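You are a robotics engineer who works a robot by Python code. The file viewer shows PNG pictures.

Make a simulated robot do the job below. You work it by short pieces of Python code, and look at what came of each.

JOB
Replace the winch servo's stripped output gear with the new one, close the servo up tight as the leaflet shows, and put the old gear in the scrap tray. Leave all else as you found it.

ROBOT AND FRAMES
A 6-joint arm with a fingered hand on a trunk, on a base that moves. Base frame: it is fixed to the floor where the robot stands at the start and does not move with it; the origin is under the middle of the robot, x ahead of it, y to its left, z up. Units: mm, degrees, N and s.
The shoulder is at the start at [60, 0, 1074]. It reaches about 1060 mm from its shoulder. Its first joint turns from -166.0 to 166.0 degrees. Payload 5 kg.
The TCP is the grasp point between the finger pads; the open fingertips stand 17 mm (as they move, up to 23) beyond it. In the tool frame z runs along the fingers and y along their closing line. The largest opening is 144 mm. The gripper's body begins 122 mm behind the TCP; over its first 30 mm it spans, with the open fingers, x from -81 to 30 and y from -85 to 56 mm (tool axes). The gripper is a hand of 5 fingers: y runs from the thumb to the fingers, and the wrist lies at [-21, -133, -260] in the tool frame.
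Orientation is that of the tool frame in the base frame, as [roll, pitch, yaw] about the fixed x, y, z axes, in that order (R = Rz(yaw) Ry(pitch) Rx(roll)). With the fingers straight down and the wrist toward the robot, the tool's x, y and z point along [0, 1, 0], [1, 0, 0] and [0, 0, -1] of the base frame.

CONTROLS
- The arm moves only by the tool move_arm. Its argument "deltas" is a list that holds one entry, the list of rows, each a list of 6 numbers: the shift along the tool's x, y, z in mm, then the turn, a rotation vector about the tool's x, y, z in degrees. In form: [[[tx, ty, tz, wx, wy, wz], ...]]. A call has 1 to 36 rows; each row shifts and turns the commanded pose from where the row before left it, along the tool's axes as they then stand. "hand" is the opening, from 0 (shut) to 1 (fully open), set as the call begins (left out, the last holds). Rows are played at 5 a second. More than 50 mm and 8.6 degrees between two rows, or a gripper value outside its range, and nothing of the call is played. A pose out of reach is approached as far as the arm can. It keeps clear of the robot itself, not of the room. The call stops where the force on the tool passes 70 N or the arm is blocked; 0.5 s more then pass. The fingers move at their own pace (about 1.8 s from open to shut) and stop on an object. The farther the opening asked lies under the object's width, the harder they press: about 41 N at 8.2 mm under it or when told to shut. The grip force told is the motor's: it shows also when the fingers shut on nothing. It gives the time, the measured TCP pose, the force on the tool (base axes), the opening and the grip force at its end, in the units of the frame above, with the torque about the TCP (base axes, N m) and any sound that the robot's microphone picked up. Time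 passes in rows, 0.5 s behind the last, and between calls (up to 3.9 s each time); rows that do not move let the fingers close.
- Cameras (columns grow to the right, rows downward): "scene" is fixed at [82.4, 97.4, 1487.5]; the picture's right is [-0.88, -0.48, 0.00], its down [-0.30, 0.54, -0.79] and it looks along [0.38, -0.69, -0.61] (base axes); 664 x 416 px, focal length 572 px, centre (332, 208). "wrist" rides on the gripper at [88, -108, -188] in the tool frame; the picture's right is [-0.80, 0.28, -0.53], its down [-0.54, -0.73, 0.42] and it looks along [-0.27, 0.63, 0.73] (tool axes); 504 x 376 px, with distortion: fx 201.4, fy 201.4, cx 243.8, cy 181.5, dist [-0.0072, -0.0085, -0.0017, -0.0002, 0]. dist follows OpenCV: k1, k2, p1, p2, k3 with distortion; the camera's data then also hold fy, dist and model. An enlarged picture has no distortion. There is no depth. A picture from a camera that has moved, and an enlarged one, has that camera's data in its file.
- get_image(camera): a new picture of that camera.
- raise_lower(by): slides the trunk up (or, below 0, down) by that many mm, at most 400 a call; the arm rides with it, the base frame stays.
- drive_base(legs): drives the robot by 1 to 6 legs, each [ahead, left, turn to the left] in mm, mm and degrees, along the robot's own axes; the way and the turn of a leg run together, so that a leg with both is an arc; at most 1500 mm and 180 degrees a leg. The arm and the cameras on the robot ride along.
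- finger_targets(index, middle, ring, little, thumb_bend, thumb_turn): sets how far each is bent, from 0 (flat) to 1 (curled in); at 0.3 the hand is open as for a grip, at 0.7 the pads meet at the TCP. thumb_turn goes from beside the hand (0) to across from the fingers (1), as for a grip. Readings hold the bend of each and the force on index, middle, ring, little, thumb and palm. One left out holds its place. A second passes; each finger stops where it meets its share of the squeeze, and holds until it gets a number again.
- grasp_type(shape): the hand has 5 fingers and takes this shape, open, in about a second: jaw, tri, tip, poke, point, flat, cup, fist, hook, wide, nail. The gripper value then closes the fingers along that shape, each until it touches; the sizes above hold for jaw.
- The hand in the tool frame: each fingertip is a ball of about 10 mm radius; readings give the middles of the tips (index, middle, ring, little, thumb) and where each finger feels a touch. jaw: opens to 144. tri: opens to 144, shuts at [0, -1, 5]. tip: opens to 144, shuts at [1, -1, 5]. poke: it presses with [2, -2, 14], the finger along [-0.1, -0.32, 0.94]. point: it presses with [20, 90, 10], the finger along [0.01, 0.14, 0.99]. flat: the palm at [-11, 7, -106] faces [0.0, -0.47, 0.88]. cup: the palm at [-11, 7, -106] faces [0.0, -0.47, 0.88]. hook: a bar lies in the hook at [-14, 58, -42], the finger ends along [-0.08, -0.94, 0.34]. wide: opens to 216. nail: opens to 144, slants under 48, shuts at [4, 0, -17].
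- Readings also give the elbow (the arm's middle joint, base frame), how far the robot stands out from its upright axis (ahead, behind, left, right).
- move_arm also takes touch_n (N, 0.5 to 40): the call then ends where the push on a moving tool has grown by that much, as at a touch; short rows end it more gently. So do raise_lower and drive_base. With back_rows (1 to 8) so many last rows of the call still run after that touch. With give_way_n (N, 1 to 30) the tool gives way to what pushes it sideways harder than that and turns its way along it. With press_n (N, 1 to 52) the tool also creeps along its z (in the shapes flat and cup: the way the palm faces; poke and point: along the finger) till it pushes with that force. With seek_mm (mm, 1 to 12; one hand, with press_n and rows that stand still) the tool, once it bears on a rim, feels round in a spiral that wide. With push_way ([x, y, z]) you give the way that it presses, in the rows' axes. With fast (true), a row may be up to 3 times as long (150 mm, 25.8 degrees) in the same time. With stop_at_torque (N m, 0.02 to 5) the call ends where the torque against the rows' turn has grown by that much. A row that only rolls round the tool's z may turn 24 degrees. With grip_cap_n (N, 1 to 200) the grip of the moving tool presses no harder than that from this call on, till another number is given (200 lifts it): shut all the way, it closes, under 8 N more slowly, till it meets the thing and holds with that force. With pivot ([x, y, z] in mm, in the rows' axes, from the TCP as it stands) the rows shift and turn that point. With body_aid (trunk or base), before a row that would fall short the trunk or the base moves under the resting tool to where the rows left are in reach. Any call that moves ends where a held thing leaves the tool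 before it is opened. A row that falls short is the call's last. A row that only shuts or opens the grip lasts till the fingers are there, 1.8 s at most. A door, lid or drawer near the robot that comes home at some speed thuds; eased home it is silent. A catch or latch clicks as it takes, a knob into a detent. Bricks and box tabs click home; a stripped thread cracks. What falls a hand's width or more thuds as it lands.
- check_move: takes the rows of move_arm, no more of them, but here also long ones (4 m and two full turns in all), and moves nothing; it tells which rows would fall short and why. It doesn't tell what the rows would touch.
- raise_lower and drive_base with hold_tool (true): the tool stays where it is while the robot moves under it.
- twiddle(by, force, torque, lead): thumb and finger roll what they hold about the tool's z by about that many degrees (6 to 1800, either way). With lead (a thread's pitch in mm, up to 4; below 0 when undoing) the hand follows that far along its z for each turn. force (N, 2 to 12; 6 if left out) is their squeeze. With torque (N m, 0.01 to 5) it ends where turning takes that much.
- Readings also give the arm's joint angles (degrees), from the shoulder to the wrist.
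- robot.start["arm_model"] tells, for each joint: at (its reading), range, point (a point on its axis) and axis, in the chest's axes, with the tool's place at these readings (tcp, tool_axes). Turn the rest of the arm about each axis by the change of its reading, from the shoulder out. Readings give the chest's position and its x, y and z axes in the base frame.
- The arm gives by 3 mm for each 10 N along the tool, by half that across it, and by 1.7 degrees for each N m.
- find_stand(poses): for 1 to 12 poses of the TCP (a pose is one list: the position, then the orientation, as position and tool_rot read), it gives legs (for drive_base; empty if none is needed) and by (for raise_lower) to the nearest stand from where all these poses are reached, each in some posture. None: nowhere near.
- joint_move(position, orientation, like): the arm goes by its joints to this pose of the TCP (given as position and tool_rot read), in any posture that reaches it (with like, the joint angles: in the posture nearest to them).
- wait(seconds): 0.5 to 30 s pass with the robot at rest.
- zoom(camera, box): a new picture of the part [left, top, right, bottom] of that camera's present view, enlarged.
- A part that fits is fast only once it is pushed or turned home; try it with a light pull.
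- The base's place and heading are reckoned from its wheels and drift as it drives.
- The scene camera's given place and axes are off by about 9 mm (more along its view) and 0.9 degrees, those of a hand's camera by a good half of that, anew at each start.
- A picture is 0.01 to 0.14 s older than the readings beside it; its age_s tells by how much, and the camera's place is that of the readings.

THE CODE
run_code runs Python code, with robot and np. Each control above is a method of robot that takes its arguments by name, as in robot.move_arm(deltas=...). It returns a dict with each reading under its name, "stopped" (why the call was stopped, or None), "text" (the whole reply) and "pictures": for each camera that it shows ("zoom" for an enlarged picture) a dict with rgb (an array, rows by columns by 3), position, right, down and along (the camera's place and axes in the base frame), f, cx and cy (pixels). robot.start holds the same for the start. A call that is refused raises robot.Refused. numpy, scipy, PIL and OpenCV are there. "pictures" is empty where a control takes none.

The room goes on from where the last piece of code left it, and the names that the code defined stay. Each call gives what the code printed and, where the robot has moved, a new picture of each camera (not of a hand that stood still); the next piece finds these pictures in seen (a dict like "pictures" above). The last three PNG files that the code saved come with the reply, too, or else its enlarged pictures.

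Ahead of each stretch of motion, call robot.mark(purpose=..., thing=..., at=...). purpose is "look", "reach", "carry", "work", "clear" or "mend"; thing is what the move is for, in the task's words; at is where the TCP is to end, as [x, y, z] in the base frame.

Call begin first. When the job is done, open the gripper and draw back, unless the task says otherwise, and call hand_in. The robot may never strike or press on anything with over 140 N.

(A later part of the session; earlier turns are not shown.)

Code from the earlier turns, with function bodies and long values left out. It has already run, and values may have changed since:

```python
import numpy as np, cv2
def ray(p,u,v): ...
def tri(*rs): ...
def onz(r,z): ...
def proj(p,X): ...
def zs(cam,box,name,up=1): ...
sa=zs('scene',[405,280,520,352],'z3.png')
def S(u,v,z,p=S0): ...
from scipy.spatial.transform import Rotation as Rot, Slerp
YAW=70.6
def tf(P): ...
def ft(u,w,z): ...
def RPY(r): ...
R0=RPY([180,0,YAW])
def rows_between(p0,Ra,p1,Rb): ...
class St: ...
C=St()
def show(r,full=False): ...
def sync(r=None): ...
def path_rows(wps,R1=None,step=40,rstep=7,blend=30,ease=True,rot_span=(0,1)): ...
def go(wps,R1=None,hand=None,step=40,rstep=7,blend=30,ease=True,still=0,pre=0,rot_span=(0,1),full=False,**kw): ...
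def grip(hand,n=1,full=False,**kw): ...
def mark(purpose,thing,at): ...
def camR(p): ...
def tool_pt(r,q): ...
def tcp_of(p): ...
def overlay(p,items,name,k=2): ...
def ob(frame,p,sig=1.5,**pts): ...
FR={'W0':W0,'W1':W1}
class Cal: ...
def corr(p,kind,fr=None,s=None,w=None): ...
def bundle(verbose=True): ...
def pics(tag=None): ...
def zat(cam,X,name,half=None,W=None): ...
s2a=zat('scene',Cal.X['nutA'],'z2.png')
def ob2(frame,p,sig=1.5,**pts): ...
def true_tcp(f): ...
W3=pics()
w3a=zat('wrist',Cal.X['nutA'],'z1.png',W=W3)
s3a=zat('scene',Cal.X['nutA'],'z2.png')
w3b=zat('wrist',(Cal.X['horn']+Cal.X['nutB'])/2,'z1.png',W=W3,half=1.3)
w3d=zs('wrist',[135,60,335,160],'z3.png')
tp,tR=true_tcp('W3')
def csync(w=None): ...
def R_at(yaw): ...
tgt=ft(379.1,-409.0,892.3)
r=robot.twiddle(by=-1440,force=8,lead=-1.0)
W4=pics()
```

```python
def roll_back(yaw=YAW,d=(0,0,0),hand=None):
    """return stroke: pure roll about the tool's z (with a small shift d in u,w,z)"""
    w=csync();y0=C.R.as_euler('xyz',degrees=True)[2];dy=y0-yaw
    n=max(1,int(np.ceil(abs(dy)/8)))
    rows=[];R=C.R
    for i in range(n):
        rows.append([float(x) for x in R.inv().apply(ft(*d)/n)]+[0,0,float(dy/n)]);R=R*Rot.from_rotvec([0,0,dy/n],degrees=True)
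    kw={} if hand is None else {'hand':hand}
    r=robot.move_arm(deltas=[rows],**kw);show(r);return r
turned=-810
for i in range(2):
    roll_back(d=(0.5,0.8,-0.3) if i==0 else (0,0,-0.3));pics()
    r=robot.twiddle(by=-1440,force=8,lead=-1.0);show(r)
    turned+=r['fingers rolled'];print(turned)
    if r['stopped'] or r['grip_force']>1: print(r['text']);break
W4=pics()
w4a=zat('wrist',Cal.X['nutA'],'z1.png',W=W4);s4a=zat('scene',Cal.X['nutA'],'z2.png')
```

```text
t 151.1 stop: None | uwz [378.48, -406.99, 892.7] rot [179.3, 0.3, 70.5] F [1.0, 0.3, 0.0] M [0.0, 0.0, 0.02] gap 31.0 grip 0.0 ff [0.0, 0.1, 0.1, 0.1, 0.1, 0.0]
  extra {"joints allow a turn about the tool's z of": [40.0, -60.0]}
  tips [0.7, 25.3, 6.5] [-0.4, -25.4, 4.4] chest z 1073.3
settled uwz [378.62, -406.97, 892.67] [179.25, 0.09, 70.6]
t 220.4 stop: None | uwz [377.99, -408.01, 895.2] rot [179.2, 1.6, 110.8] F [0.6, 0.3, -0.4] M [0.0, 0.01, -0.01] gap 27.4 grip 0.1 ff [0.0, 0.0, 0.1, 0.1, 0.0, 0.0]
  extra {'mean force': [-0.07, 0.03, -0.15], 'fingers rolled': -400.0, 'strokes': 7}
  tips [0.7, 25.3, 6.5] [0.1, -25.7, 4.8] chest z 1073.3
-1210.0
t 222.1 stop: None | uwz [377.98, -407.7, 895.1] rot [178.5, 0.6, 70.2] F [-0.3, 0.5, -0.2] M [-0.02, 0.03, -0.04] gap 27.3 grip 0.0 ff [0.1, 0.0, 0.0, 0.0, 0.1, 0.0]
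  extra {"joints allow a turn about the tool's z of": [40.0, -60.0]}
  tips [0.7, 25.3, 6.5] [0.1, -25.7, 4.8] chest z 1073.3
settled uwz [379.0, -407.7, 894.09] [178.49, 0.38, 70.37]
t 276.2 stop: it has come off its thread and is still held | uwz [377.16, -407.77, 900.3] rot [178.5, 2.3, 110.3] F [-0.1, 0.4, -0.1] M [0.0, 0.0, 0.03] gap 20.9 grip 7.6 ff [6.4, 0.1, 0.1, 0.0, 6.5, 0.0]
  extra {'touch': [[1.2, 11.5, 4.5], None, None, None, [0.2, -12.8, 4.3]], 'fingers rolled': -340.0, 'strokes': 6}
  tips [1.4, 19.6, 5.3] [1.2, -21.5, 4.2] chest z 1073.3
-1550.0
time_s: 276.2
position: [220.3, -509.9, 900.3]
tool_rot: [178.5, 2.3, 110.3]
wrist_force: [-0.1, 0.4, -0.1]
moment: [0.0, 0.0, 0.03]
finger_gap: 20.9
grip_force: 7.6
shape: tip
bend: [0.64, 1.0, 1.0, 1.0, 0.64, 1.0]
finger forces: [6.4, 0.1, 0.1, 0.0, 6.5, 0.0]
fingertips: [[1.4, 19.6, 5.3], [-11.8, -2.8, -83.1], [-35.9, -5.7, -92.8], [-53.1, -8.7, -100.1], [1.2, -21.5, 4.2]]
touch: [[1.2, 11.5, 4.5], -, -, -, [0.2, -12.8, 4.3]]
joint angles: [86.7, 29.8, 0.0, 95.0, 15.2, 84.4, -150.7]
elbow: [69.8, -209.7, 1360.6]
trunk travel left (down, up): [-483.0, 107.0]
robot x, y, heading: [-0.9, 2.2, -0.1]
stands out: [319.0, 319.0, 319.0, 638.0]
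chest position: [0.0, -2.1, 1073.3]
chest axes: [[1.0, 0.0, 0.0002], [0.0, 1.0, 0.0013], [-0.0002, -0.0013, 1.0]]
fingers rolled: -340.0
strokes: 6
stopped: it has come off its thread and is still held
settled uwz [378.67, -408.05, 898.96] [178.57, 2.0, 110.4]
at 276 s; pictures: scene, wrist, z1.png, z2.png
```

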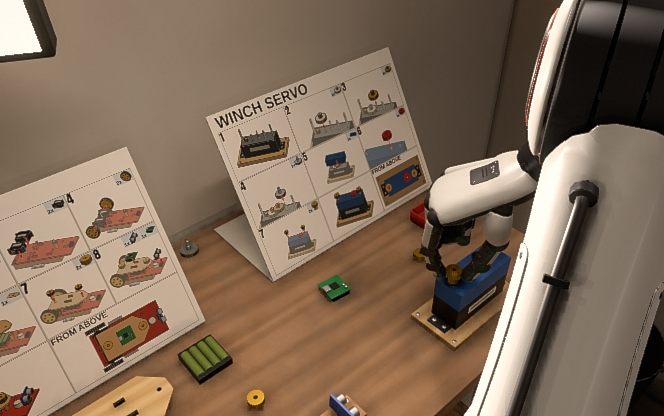

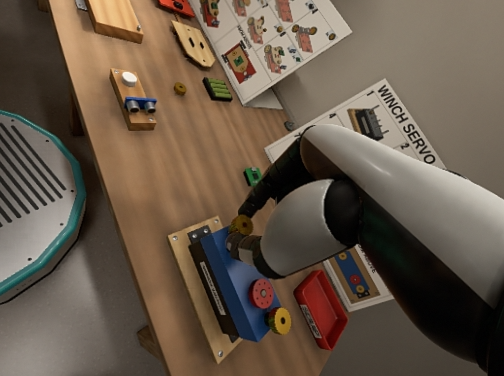

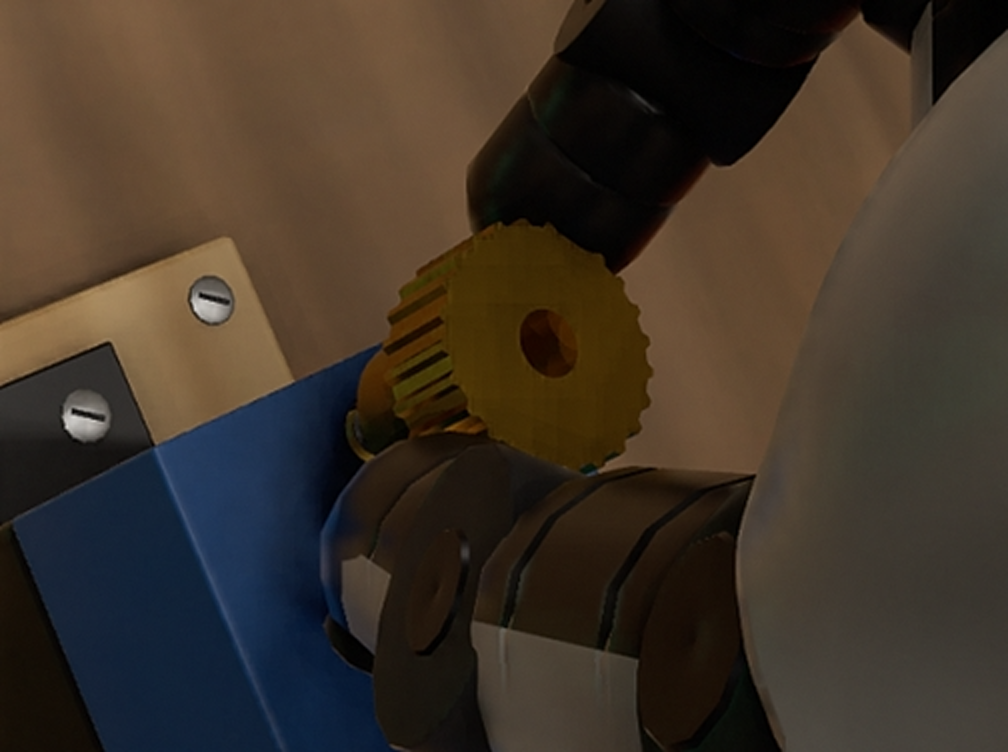

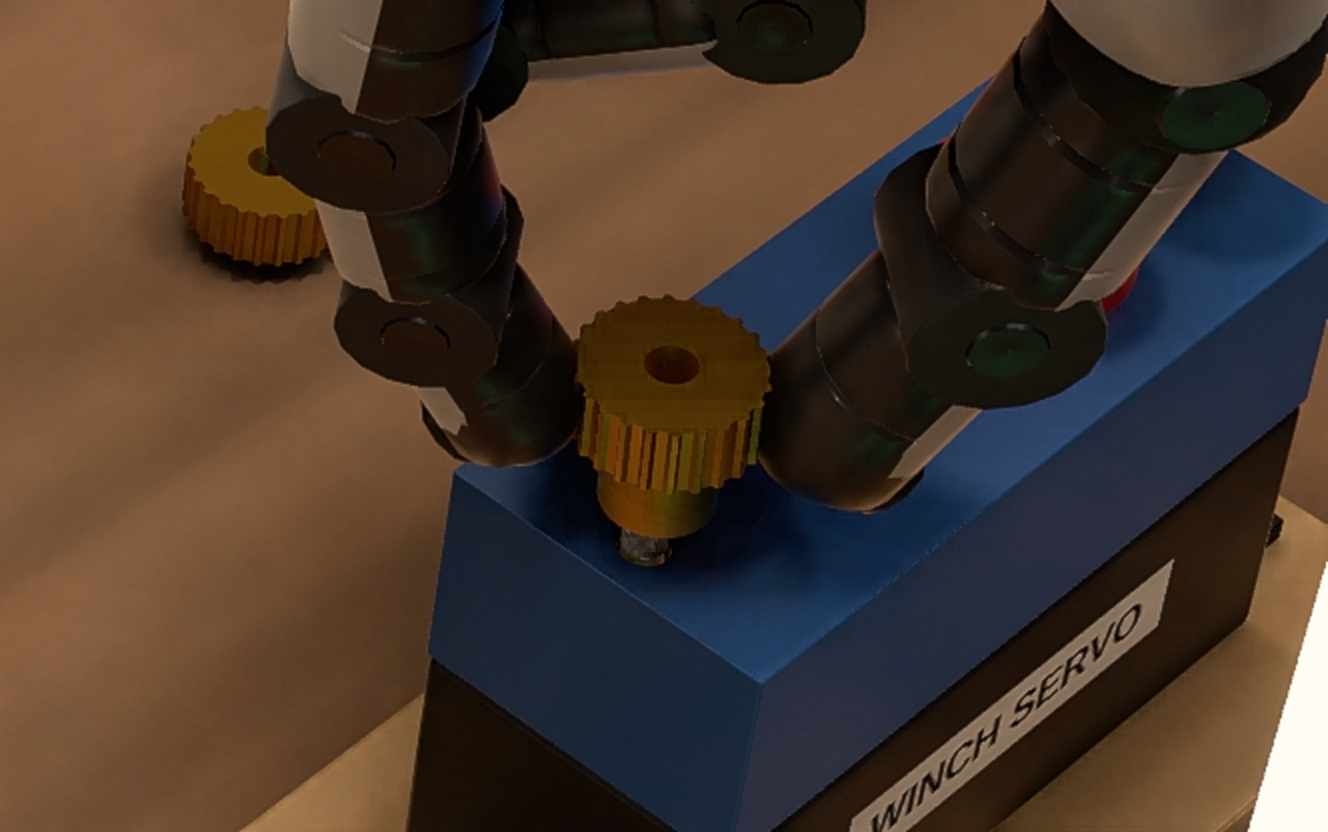

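```python
csync(W4)
Rn=Rot.from_rotvec([0,0,YAW-110.4],degrees=True)*C.R
spotA=(370,-298)
mark('carry','near thumb nut',ft(*spotA,803))
p=tf(C.p)
r=go([ft(p[0],p[1],925),ft(*spotA,915),ft(*spotA,812)],Rn,step=28,blend=35,rot_span=(0.1,0.7))
r=go([ft(*spotA,797)],step=1.5,ease=False,touch_n=1.5,full=True)
W5=pics()
w5a=zat('wrist',C.p,'z1.png',W=W5);s5a=zat('scene',C.p,'z2.png')
```

```text
t 279.2 stop: None | uwz [368.34, -299.03, 813.9] rot [178.4, 2.3, 70.5] F [-0.2, 0.1, 0.1] M [0.03, -0.04, -0.01] gap 18.5 grip 41.0 ff [37.8, 0.0, 0.0, 0.0, 37.9, 0.0]
  extra {'touch': [[0.4, 13.3, 5.1], None, None, None, [0.2, -10.6, 3.6]], "joints allow a turn about the tool's z of": [30.0, -70.0]}
  tips [2.6, 18.9, 4.8] [-0.5, -19.7, 4.1] chest z 1073.3
  rows 13 cmd uwz [370.0, -298.0, 812.0]
t 281.8 stop: stopped in row 10: the force on the tool changed by as much as was asked; the commanded pose now lies on the row's line, as far along as the tool got | uwz [368.23, -298.43, 801.9] rot [178.4, 2.3, 70.5] F [-0.7, 0.7, 0.8] M [-0.03, 0.04, 0.01] gap 18.3 grip 41.2 ff [37.0, 0.0, 0.0, 0.1, 37.7, 0.1]
  extra {'touch': [[1.1, 13.6, 4.9], None, None, None, [1.9, -11.4, 3.5]], "joints allow a turn about the tool's z of": [30.0, -70.0], 'stopped in row 10': "the force on the tool changed by as much as was asked; the commanded pose now lies on the row's line, as far along as the tool got"}
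  tips [2.6, 18.9, 4.8] [2.1, -18.2, 4.1] chest z 1073.3
time_s: 281.8
position: [248.2, -403.8, 801.9]
tool_rot: [178.4, 2.3, 70.5]
wrist_force: [-0.7, 0.7, 0.8]
moment: [-0.03, 0.04, 0.01]
finger_gap: 18.3
grip_force: 41.2
shape: tip
bend: [0.65, 1.0, 1.0, 1.0, 0.65, 1.0]
finger forces: [37.0, 0.0, 0.0, 0.1, 37.7, 0.1]
fingertips: [[2.6, 18.9, 4.8], [-11.8, -2.8, -83.1], [-36.4, -5.7, -93.1], [-51.3, -7.9, -100.5], [2.1, -18.2, 4.1]]
touch: [[1.1, 13.6, 4.9], -, -, -, [1.9, -11.4, 3.5]]
joint angles: [81.7, 16.8, 0.0, 134.6, 70.3, 38.3, -144.6]
elbow: [80.5, -141.1, 1401.4]
joints allow a turn about the tool's z of: [30.0, -70.0]
trunk travel left (down, up): [-483.0, 107.0]
robot x, y, heading: [-0.9, 2.2, -0.1]
stands out: [319.0, 319.0, 319.0, 493.0]
chest position: [0.0, -1.5, 1073.3]
chest axes: [[1.0, 0.0, 0.0002], [0.0, 1.0, 0.0007], [-0.0002, -0.0007, 1.0]]
stopped in row 10: the force on the tool changed by as much as was asked; the commanded pose now lies on the row's line, as far along as the tool got
  rows 10 cmd uwz [368.23, -298.43, 801.9]
settled uwz [369.74, -298.8, 801.12] [178.41, 2.16, 70.53]
at 282 s; pictures: scene, wrist, z1.png, z2.png
```

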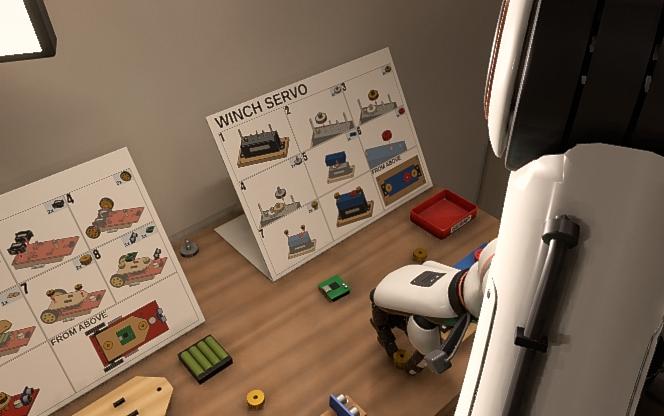

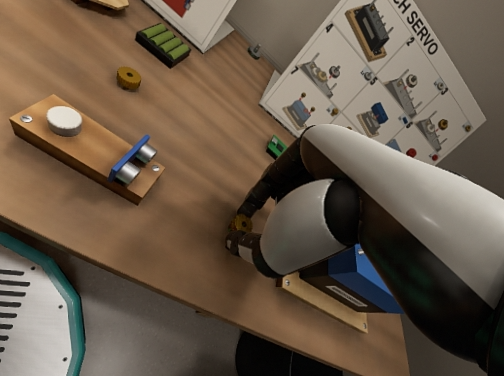

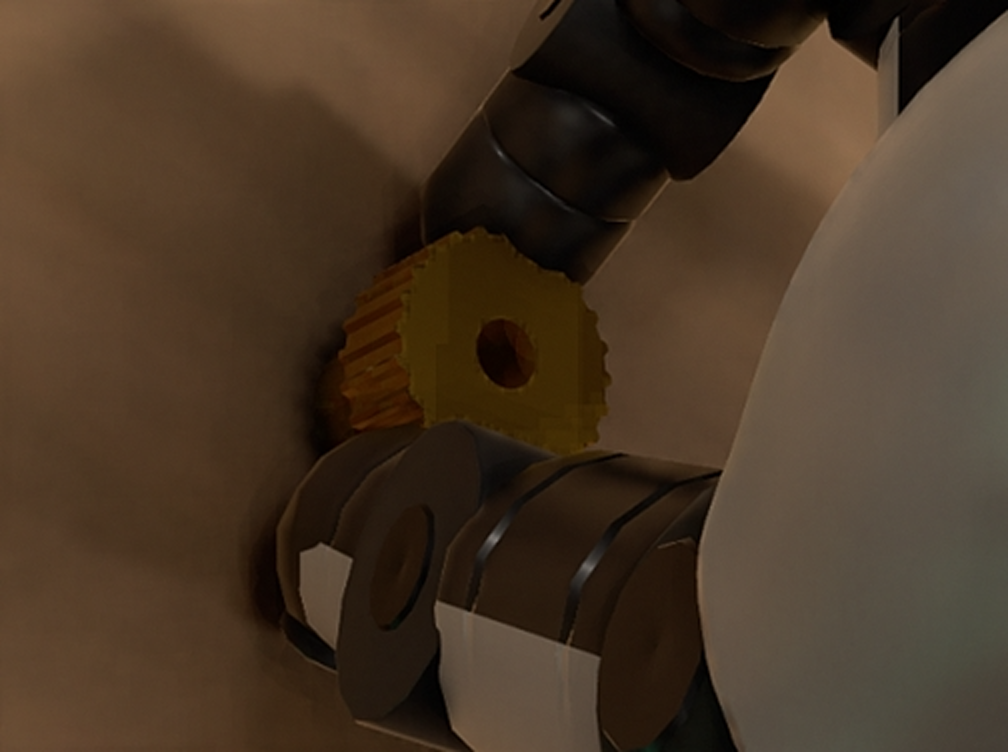

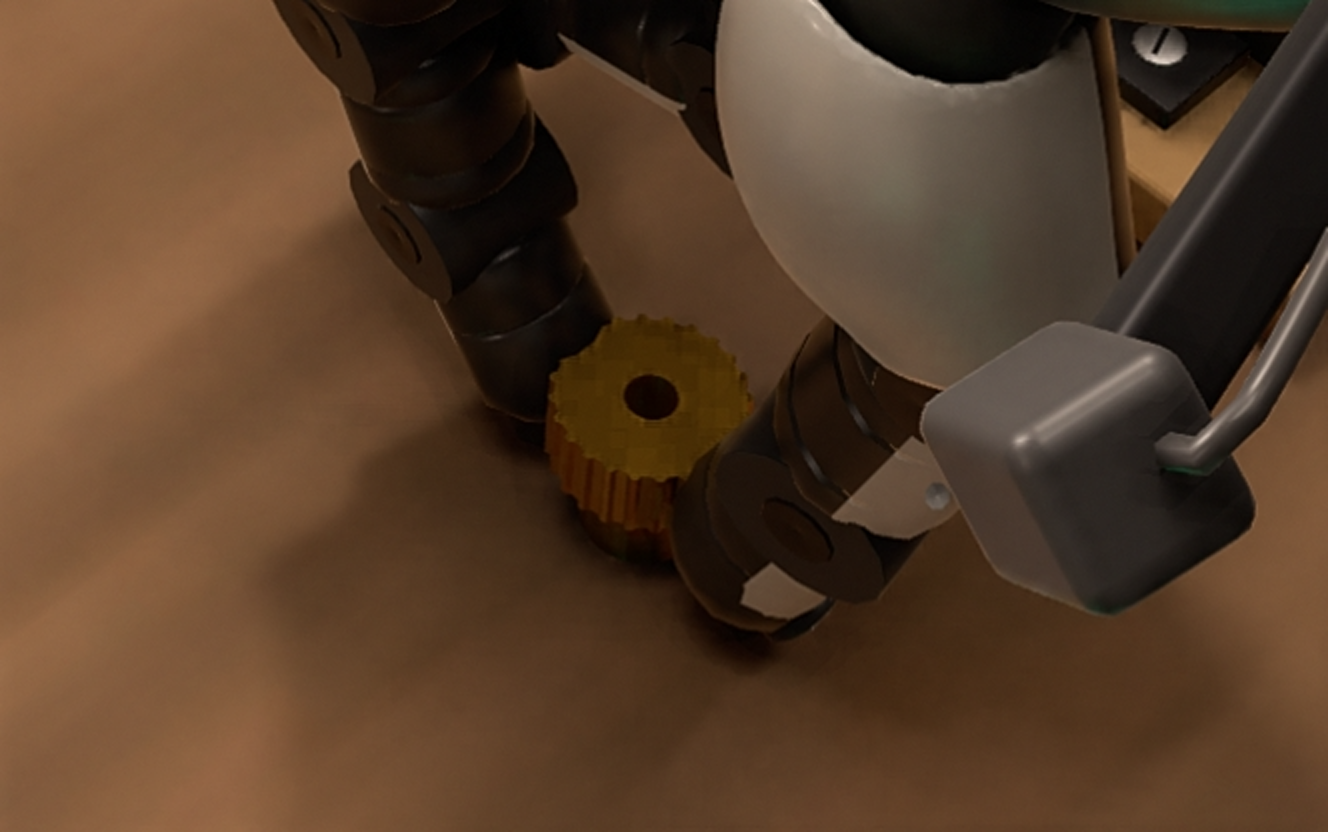

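```python
r=robot.wait(seconds=0.5);show(r)
def Sc(p): return corr(p,'S')
def Wc(p): return corr(p,'W')
def h(uv): return (np.array(uv,float)+0.5)/2
X,e=tri(ray(Sc(s5a),*h((651,397))),ray(Wc(w5a),*h((506,353))));print(tf(X),e)
# base plate's lower corner in the earlier scene enlargement, below its upper corner
top=onz(ray(Sc(sa),288,391),792.4);o,d=ray(Sc(sa),286,412);t=((top-o)[:2]@d[:2])/(d[:2]@d[:2]);print('table z',(o+t*d)[2])
top=onz(ray(Sc(sa),35,198),792.4);o,d=ray(Sc(sa),34,224);t=((top-o)[:2]@d[:2])/(d[:2]@d[:2]);print('table z',(o+t*d)[2])
```

```text
t 282.3 stop: None | uwz [368.3, -298.3, 801.9] rot [178.4, 2.3, 70.5] F [0.3, 0.1, 0.9] M [0.0, 0.0, 0.01] gap 18.4 grip 40.9 ff [37.9, 0.0, 0.0, 0.0, 38.6, 0.0]
  extra {'mean force': [-0.66, 0.27, 1.23], 'touch': [[2.1, 13.4, 5.3], None, None, None, [1.2, -11.2, 3.5]]}
  tips [2.6, 18.9, 4.8] [2.1, -18.2, 4.1] chest z 1073.3
[ 370.9 -298.6  801.8] [0.3, 0.3]
table z 783.9288020080372
table z 781.7134460904502
at 282 s; pictures: scene, wrist
```

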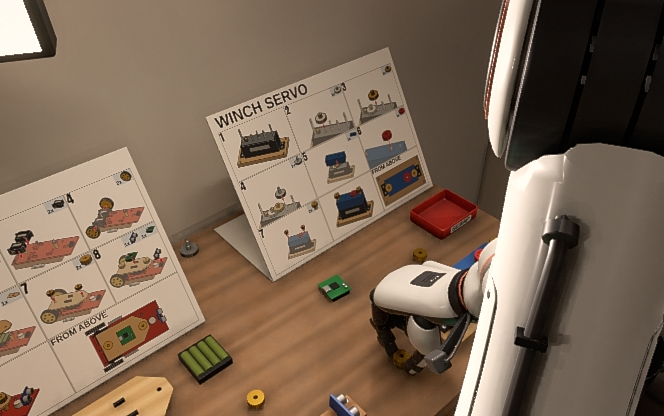

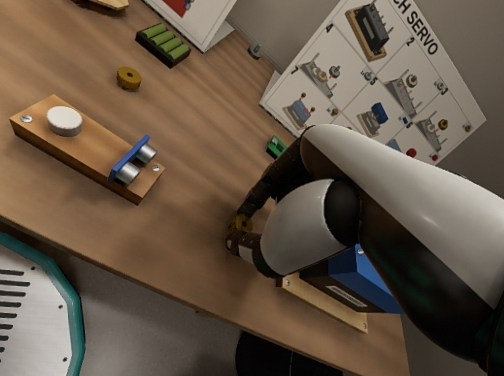

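```python
csync(W5)
horn=tf(Cal.X['horn'])
print([tf(onz(ray(Wc(w3b),*h(q)),881.0)) for q in [(418,76),(421,364),(321,220),(521,220)]])
mark('clear','near thumb nut',ft(*spotA,830))
r=grip(38/144,n=2,grip_cap_n=20)
mark('reach','red horn',ft(horn[0],horn[1],920))
p=tf(C.p)
r=go([ft(p[0],p[1],925),ft(horn[0],horn[1],920)],R0,step=32,blend=45,rot_span=(0.2,1))
r=robot.grasp_type(shape='nail');show(r,True)
W6=pics()
s6a=zat('scene',ft(*spotA,795),'z2.png')
```

```text
[array([ 383.4, -472.5,  881. ]), array([ 372.3, -500.1,  881. ]), array([ 364.3, -481.7,  881. ]), array([ 392.3, -492.4,  881. ])]
t 284.0 stop: None | uwz [368.52, -298.33, 801.6] rot [178.4, 2.3, 70.5] F [0.2, 0.6, -0.9] M [-0.01, -0.03, 0.02] gap 40.1 grip 0.0 ff [0.0, 0.1, 0.0, 0.0, 0.0, 0.0]
  extra {'mean force': [-0.04, -0.27, 0.3], "joints allow a turn about the tool's z of": [30.0, -70.0]}
  tips [-0.1, 30.1, 6.2] [-0.2, -31.5, 4.0] chest z 1073.3
t 287.2 stop: None | uwz [377.44, -486.24, 921.2] rot [-179.9, 0.1, 70.7] F [-0.5, 0.3, 0.3] M [0.0, -0.01, 0.03] gap 40.2 grip 0.1 ff [0.1, 0.1, 0.0, 0.0, 0.1, 0.1]
  extra {"joints allow a turn about the tool's z of": [40.0, -60.0]}
  tips [-0.1, 30.1, 6.2] [-0.2, -31.5, 4.0] chest z 1073.3
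  rows 13 cmd uwz [378.6, -486.78, 920.0]
t 288.1 stop: None | uwz [377.63, -486.17, 921.2] rot [-179.9, 0.1, 70.7] F [1.2, -0.4, 0.5] M [0.0, 0.0, 0.0] gap 128.7 grip 0.0 ff [0.1, 0.2, 0.0, 0.0, 0.0, 0.0]
  tips [-0.2, 81.2, 3.4] [0.2, -82.3, 2.2] chest z 1073.3
time_s: 288.1
position: [194.7, -584.0, 921.2]
tool_rot: [-179.9, 0.1, 70.7]
wrist_force: [1.2, -0.4, 0.5]
moment: [0.0, 0.0, 0.0]
finger_gap: 128.7
grip_force: 0.0
shape: nail
bend: [0.31, 0.93, 0.95, 0.96, 0.34, 0.98]
finger forces: [0.1, 0.2, 0.0, 0.0, 0.0, 0.0]
fingertips: [[-0.2, 81.2, 3.4], [-13.2, -5.4, -66.1], [-34.6, -9.9, -79.1], [-52.4, -11.6, -88.1], [0.2, -82.3, 2.2]]
joint angles: [89.8, 26.5, 0.0, 96.5, 28.6, 61.7, -114.2]
elbow: [62.2, -192.4, 1373.5]
trunk travel left (down, up): [-483.0, 107.0]
robot x, y, heading: [-0.9, 2.2, -0.1]
stands out: [319.0, 319.0, 319.0, 678.0]
chest position: [-0.1, -2.1, 1073.3]
chest axes: [[1.0, 0.0, 0.0003], [0.0, 1.0, 0.0013], [-0.0003, -0.0013, 1.0]]
settled uwz [377.86, -488.33, 921.51] [-179.98, 0.02, 70.81]
at 290 s; pictures: scene, wrist, z2.png
```

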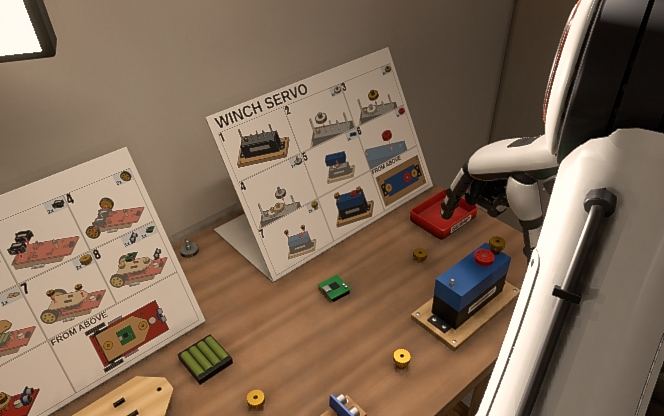

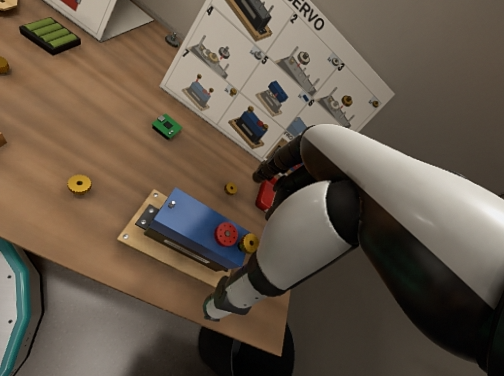

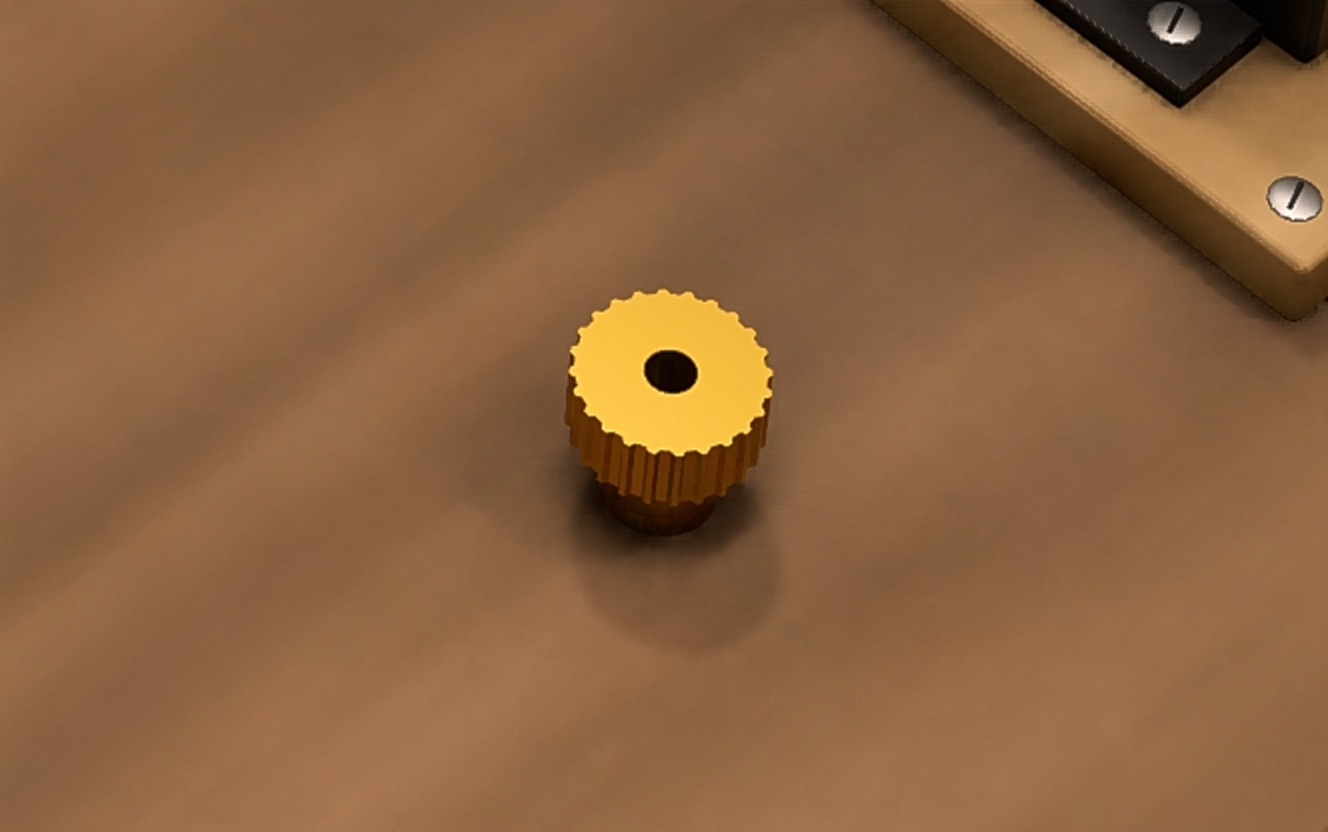

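```python
FR['W6']=W6
w6a=zat('wrist',ft(378,-495,880),'z1.png',W=W6)
w6b=zat('wrist',ft(378,-400,850),'z2.png',W=W6)
s6b=zat('scene',ft(378,-465,875),'z3.png')
```

```text
at 294 s; pictures: z1.png, z2.png, z3.png
```

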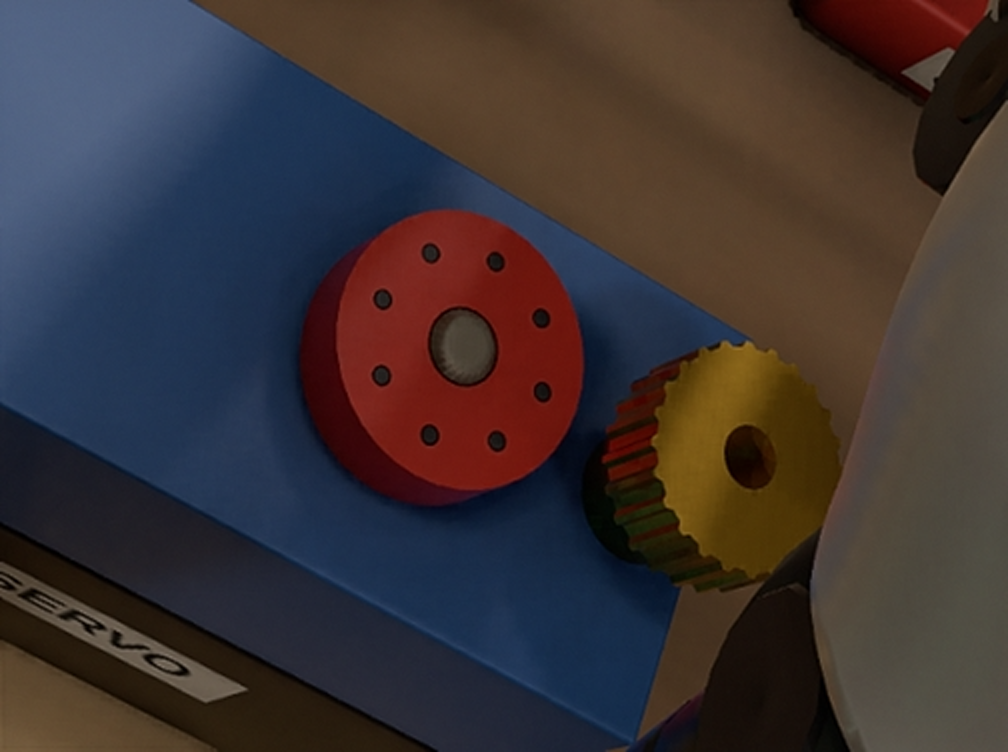

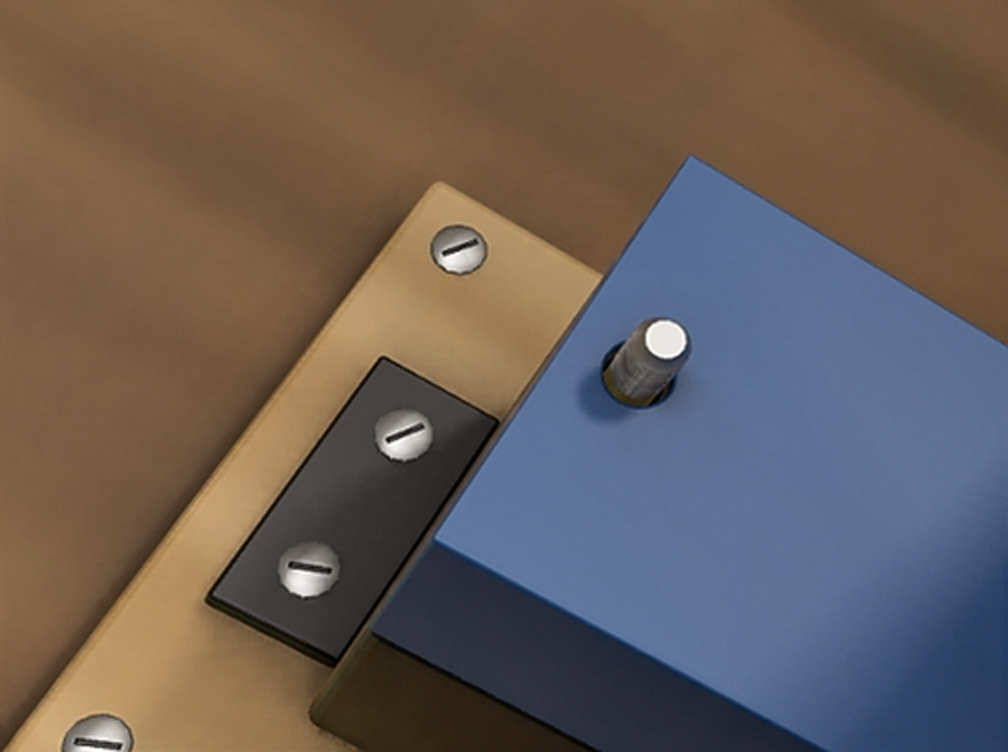

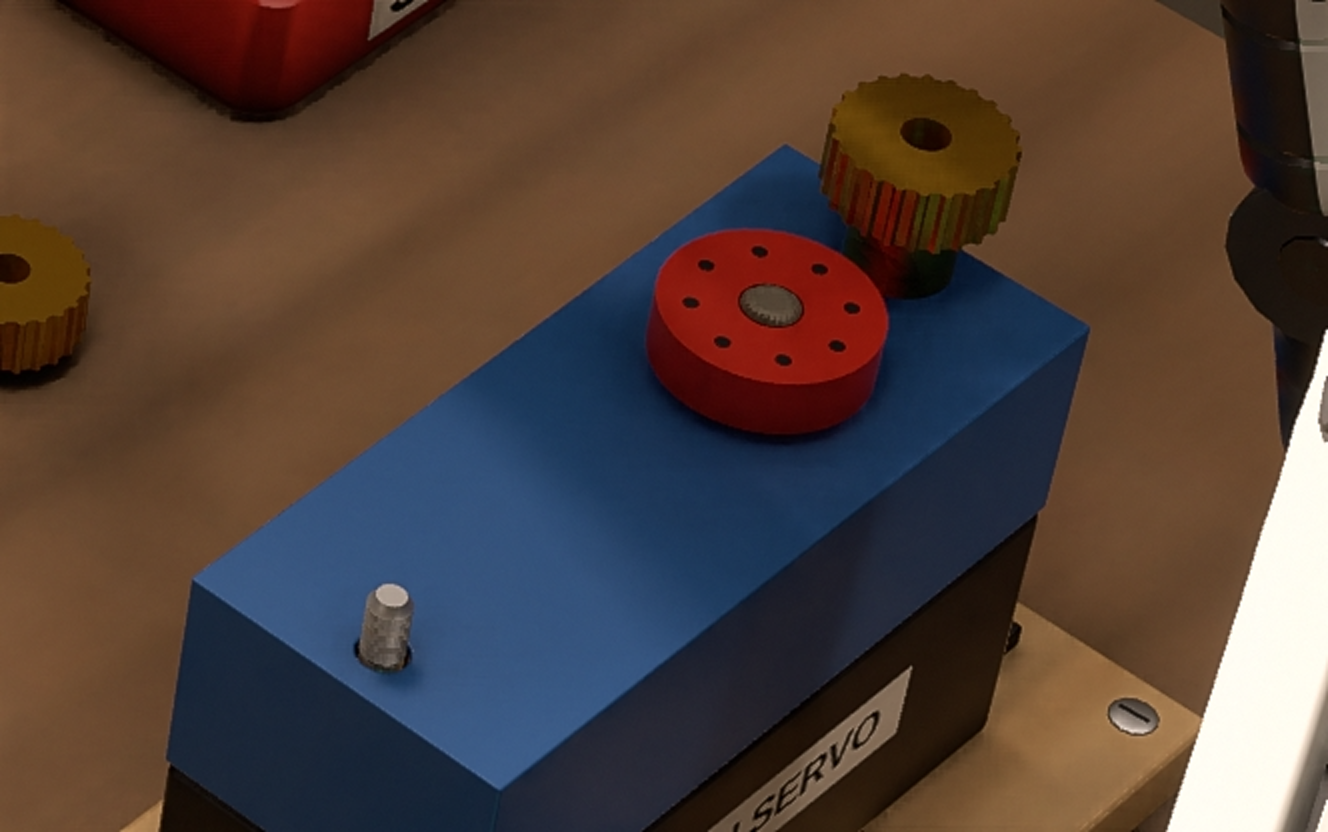

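```python
w6c=zat('wrist',ft(370,-298,803),'z1.png',W=W6)
w6d=zat('wrist',Cal.X['gear'],'z2.png',W=W6)
```

```text
at 296 s; pictures: z1.png, z2.png
```

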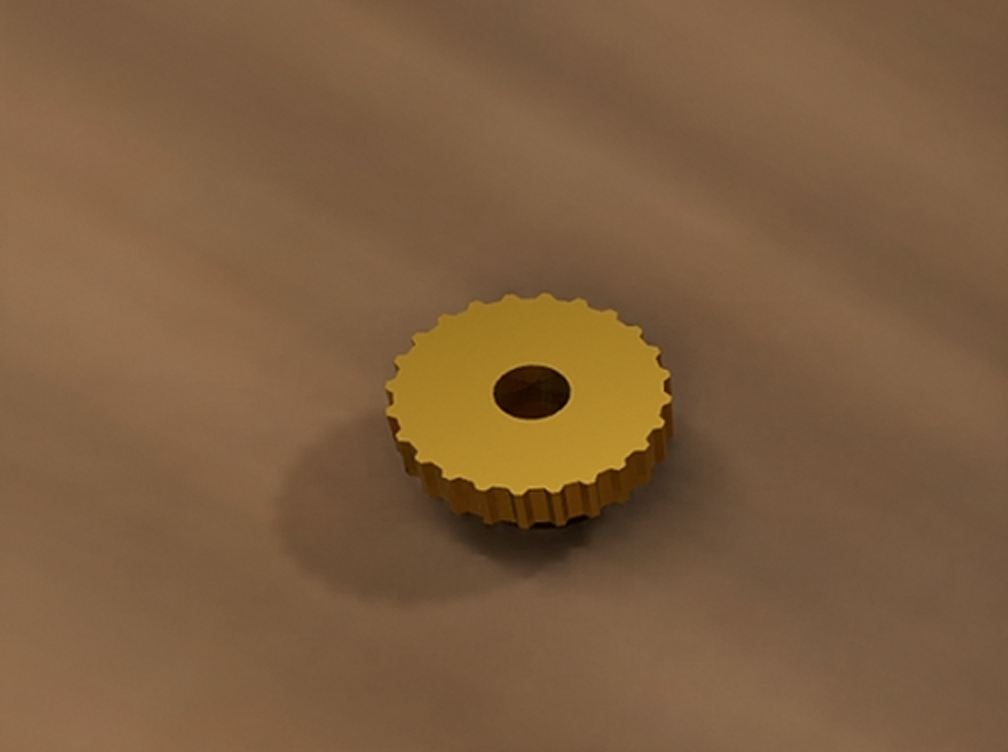

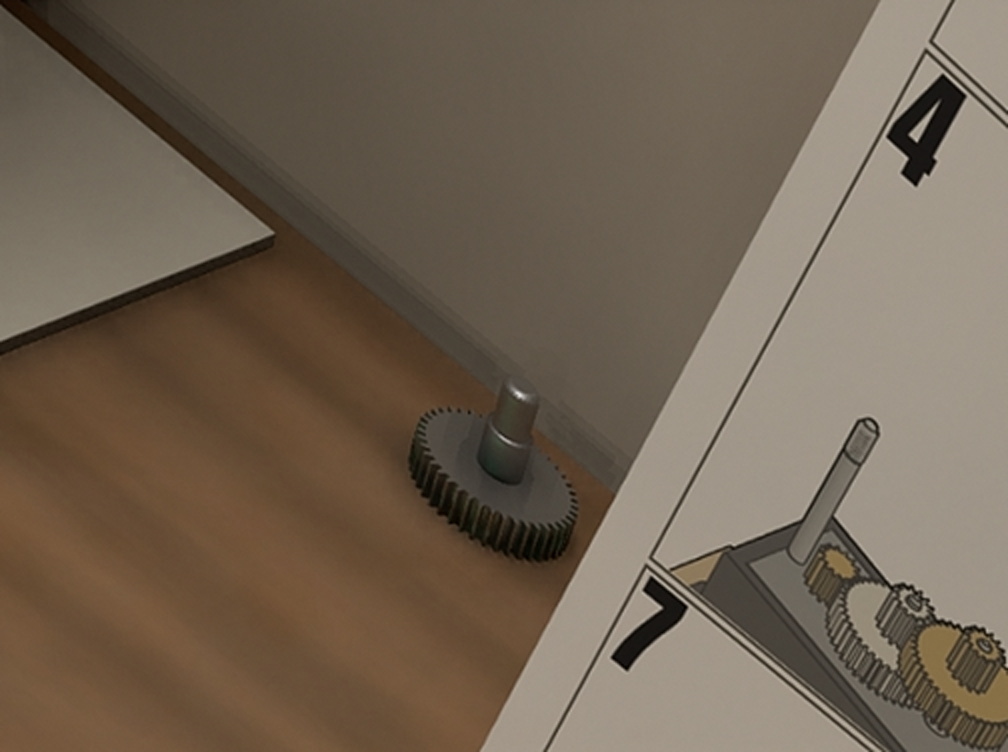

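```python
ob2('W6',w6a,sig=.7,horn=(463,346),nutB=(750,457),lidFR=(636,741))
ob2('W6',w6b,sig=.7,studA=(666,339),lidBL=(690,155),lidFL=(436,540),lidlowFL=(371,633),sb=(458,249),tabb=(403,435),tabf=(309,570))
ob2('W6',w6c,sig=1.2,parkA=(532,391)); ob2('W6',w6d,sig=1.5,gear=(519,388))
ob2('S',s6b,sig=.7,horn=(771,304),nutB=(926,133),studA=(391,596),lidBL=(194,579),lidFL=(500,790),lidFR=(1088,326),lidBR=(786,144),sfr=(1133,716))
ob2('S',s6a,sig=.7,parkA=(671,371),sf=(1294,198),tabf=(1173,22))
bundle()
horn=tf(Cal.X['horn'])
csync()
mark('reach','red horn',ft(horn[0],horn[1],900))
r=go([ft(horn[0],horn[1]-1,900)],R0,hand=40/144,step=4,full=True)
W7=pics()
w7a=zat('wrist',ft(378,-487,890),'z1.png',W=W7);s7a=zat('scene',ft(378,-487,890),'z2.png')
```

```text
cost 24.657555280684758 s [-3.17, -1.51, -13.04, -0.36, -0.33, 0.05] w [-0.51, -2.07, -2.06, -0.1, -0.1, -0.19]
[('W1', 'tool', [5.9, -1.9]), ('S', 'tool', [-3.7, 0.8]), ('S', 'tool', [-0.9, -5.2]), ('W2', 'tool', [-1.7, 2.9]), ('S', 'tool', [-0.4, -2.6])]
gear [ 805.1 -191.2  805.6] [3.  1.6 2.3]
horn [ 377.9 -487.4  881.5] [0.6 0.7 1. ]
l1 [ 636.3 -258.8  783.1] [2.1 1.4 2.1]
l2 [ 638.1 -122.8  783.1] [2.4 1.4 2.1]
l2in [ 641.4 -114.   790.6] [2.5 1.5 2.3]
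lidBL [ 402.3 -401.   870. ] [0.6 0.6 1. ]
lidBR [ 402.8 -527.   869.9] [0.6 1.  1. ]
lidFL [ 352.8 -401.4  869.9] [0.5 0.6 1. ]
lidFR [ 353.6 -527.4  869.8] [0.6 0.8 1. ]
lidlowFL [ 352.8 -401.6  836. ] [0.6 0.6 1.1]
nut3 [461.7 -98.2 794.6] [1.7 1.3 1.8]
nutA [ 377.7 -408.7  893.3] [0.6 0.7 1. ]
nutA2 [ 377.7 -408.8  894.2] [0.6 0.6 1. ]
nutB [ 378.1 -518.4  893.3] [0.6 0.8 1. ]
nutL [ 508.2 -494.6  794.7] [1.  1.6 1.8]
parkA [ 370.3 -298.1  802.7] [0.8 0.8 1.2]
sb [ 414.7 -384.   792.1] [0.7 0.7 1.3]
scr [ 369.6 -186.8  802.2] [1.8 1.3 2.7]
sf [ 340.6 -384.2  792.1] [0.6 0.8 1.3]
sfr [ 341.  -545.1  792.1] [0.7 1.1 1.3]
studA [ 377.9 -408.9  880. ] [0.5 0.6 1. ]
tabb [ 387.8 -392.1  795.9] [0.7 0.7 1.3]
tabf [ 367.7 -392.2  796. ] [0.6 0.7 1.2]
t 301.2 stop: None | uwz [377.08, -485.83, 898.3] rot [-179.9, 0.1, 70.2] F [-0.3, 0.1, 0.2] M [-0.04, -0.04, 0.01] gap 39.9 grip 0.0 ff [0.0, 0.1, 0.1, 0.0, 0.1, 0.1]
  extra {"joints allow a turn about the tool's z of": [40.0, -60.0]}
  tips [2.8, 28.1, -17.1] [2.7, -31.6, -18.0] chest z 1073.3
time_s: 301.2
position: [194.3, -583.5, 898.3]
tool_rot: [-179.9, 0.1, 70.2]
wrist_force: [-0.3, 0.1, 0.2]
moment: [-0.04, -0.04, 0.01]
finger_gap: 39.9
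grip_force: 0.0
shape: nail
bend: [0.71, 0.93, 0.95, 0.97, 0.48, 1.0]
finger forces: [0.0, 0.1, 0.1, 0.0, 0.1, 0.1]
fingertips: [[2.8, 28.1, -17.1], [-12.1, -6.3, -66.7], [-34.6, -9.9, -79.1], [-51.2, -11.7, -87.5], [2.7, -31.6, -18.0]]
joint angles: [89.7, 28.1, 0.0, 97.5, 31.0, 59.1, -115.4]
elbow: [61.8, -199.0, 1367.7]
joints allow a turn about the tool's z of: [40.0, -60.0]
trunk travel left (down, up): [-483.0, 107.0]
robot x, y, heading: [-0.9, 2.2, -0.1]
stands out: [319.0, 319.0, 319.0, 678.0]
chest position: [-0.1, -2.1, 1073.3]
chest axes: [[1.0, 0.0, 0.0003], [0.0, 1.0, 0.0013], [-0.0003, -0.0013, 1.0]]
  rows 9 cmd uwz [377.95, -488.37, 900.0]
settled uwz [378.66, -484.36, 899.63] [-179.95, -0.12, 70.33]
at 301 s; pictures: scene, wrist, z1.png, z2.png
```

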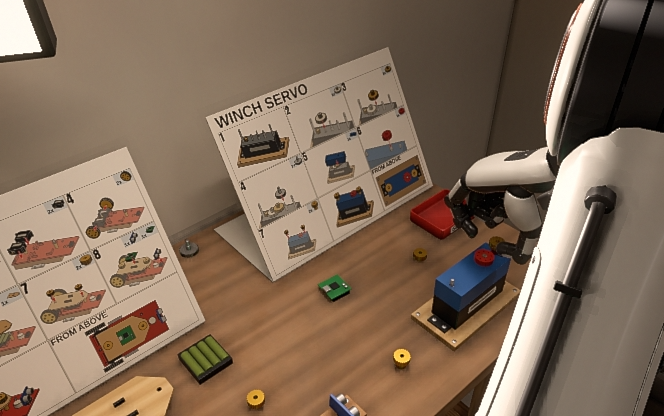

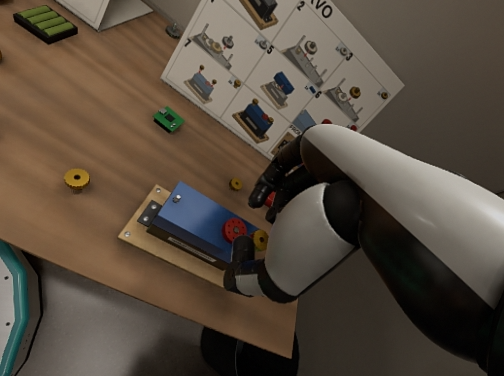

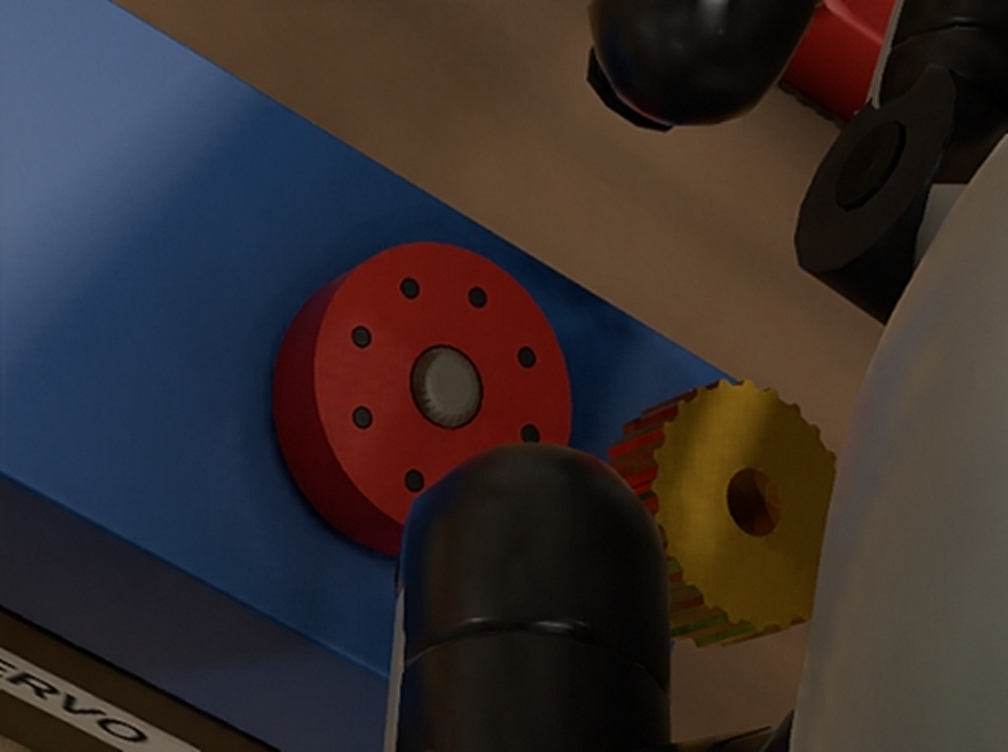

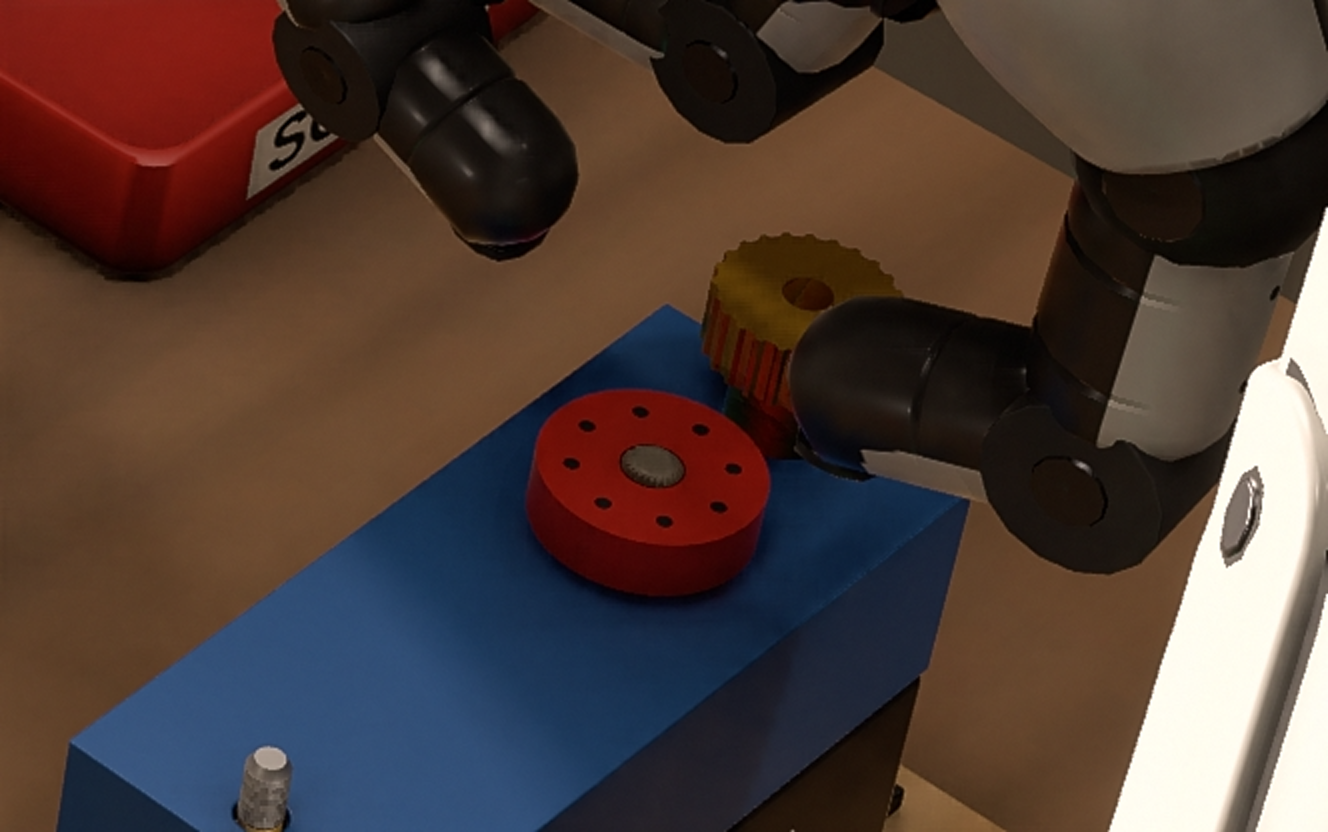

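```python
r7=C.last
FR['W7']=W7
ob2('W7',w7a,sig=.7,horn=(447,386),nutB=(754,501))
w7b=zat('wrist',ft(378,-400,850),'z3.png',W=W7)
tp=np.array(r7['position']);tR=RPY(r7['tool_rot'])
it=[]
for i in (0,4):
    c=np.array(r7['fingertips'][i]);sgn=-1 if i==0 else 1
    it.append((tp+tR.apply(c),9.3))
    for dy,dz in [(0,9.3),(5*sgn,11),(9.3*sgn,0)]: it.append((tp+tR.apply(c+[0,dy,dz]),0))
overlay(Sc(s7a),it,'z1.png');overlay(Wc(w7a),it,'z2.png')
```

```text
at 301 s; pictures: z3.png, z1.png, z2.png
```

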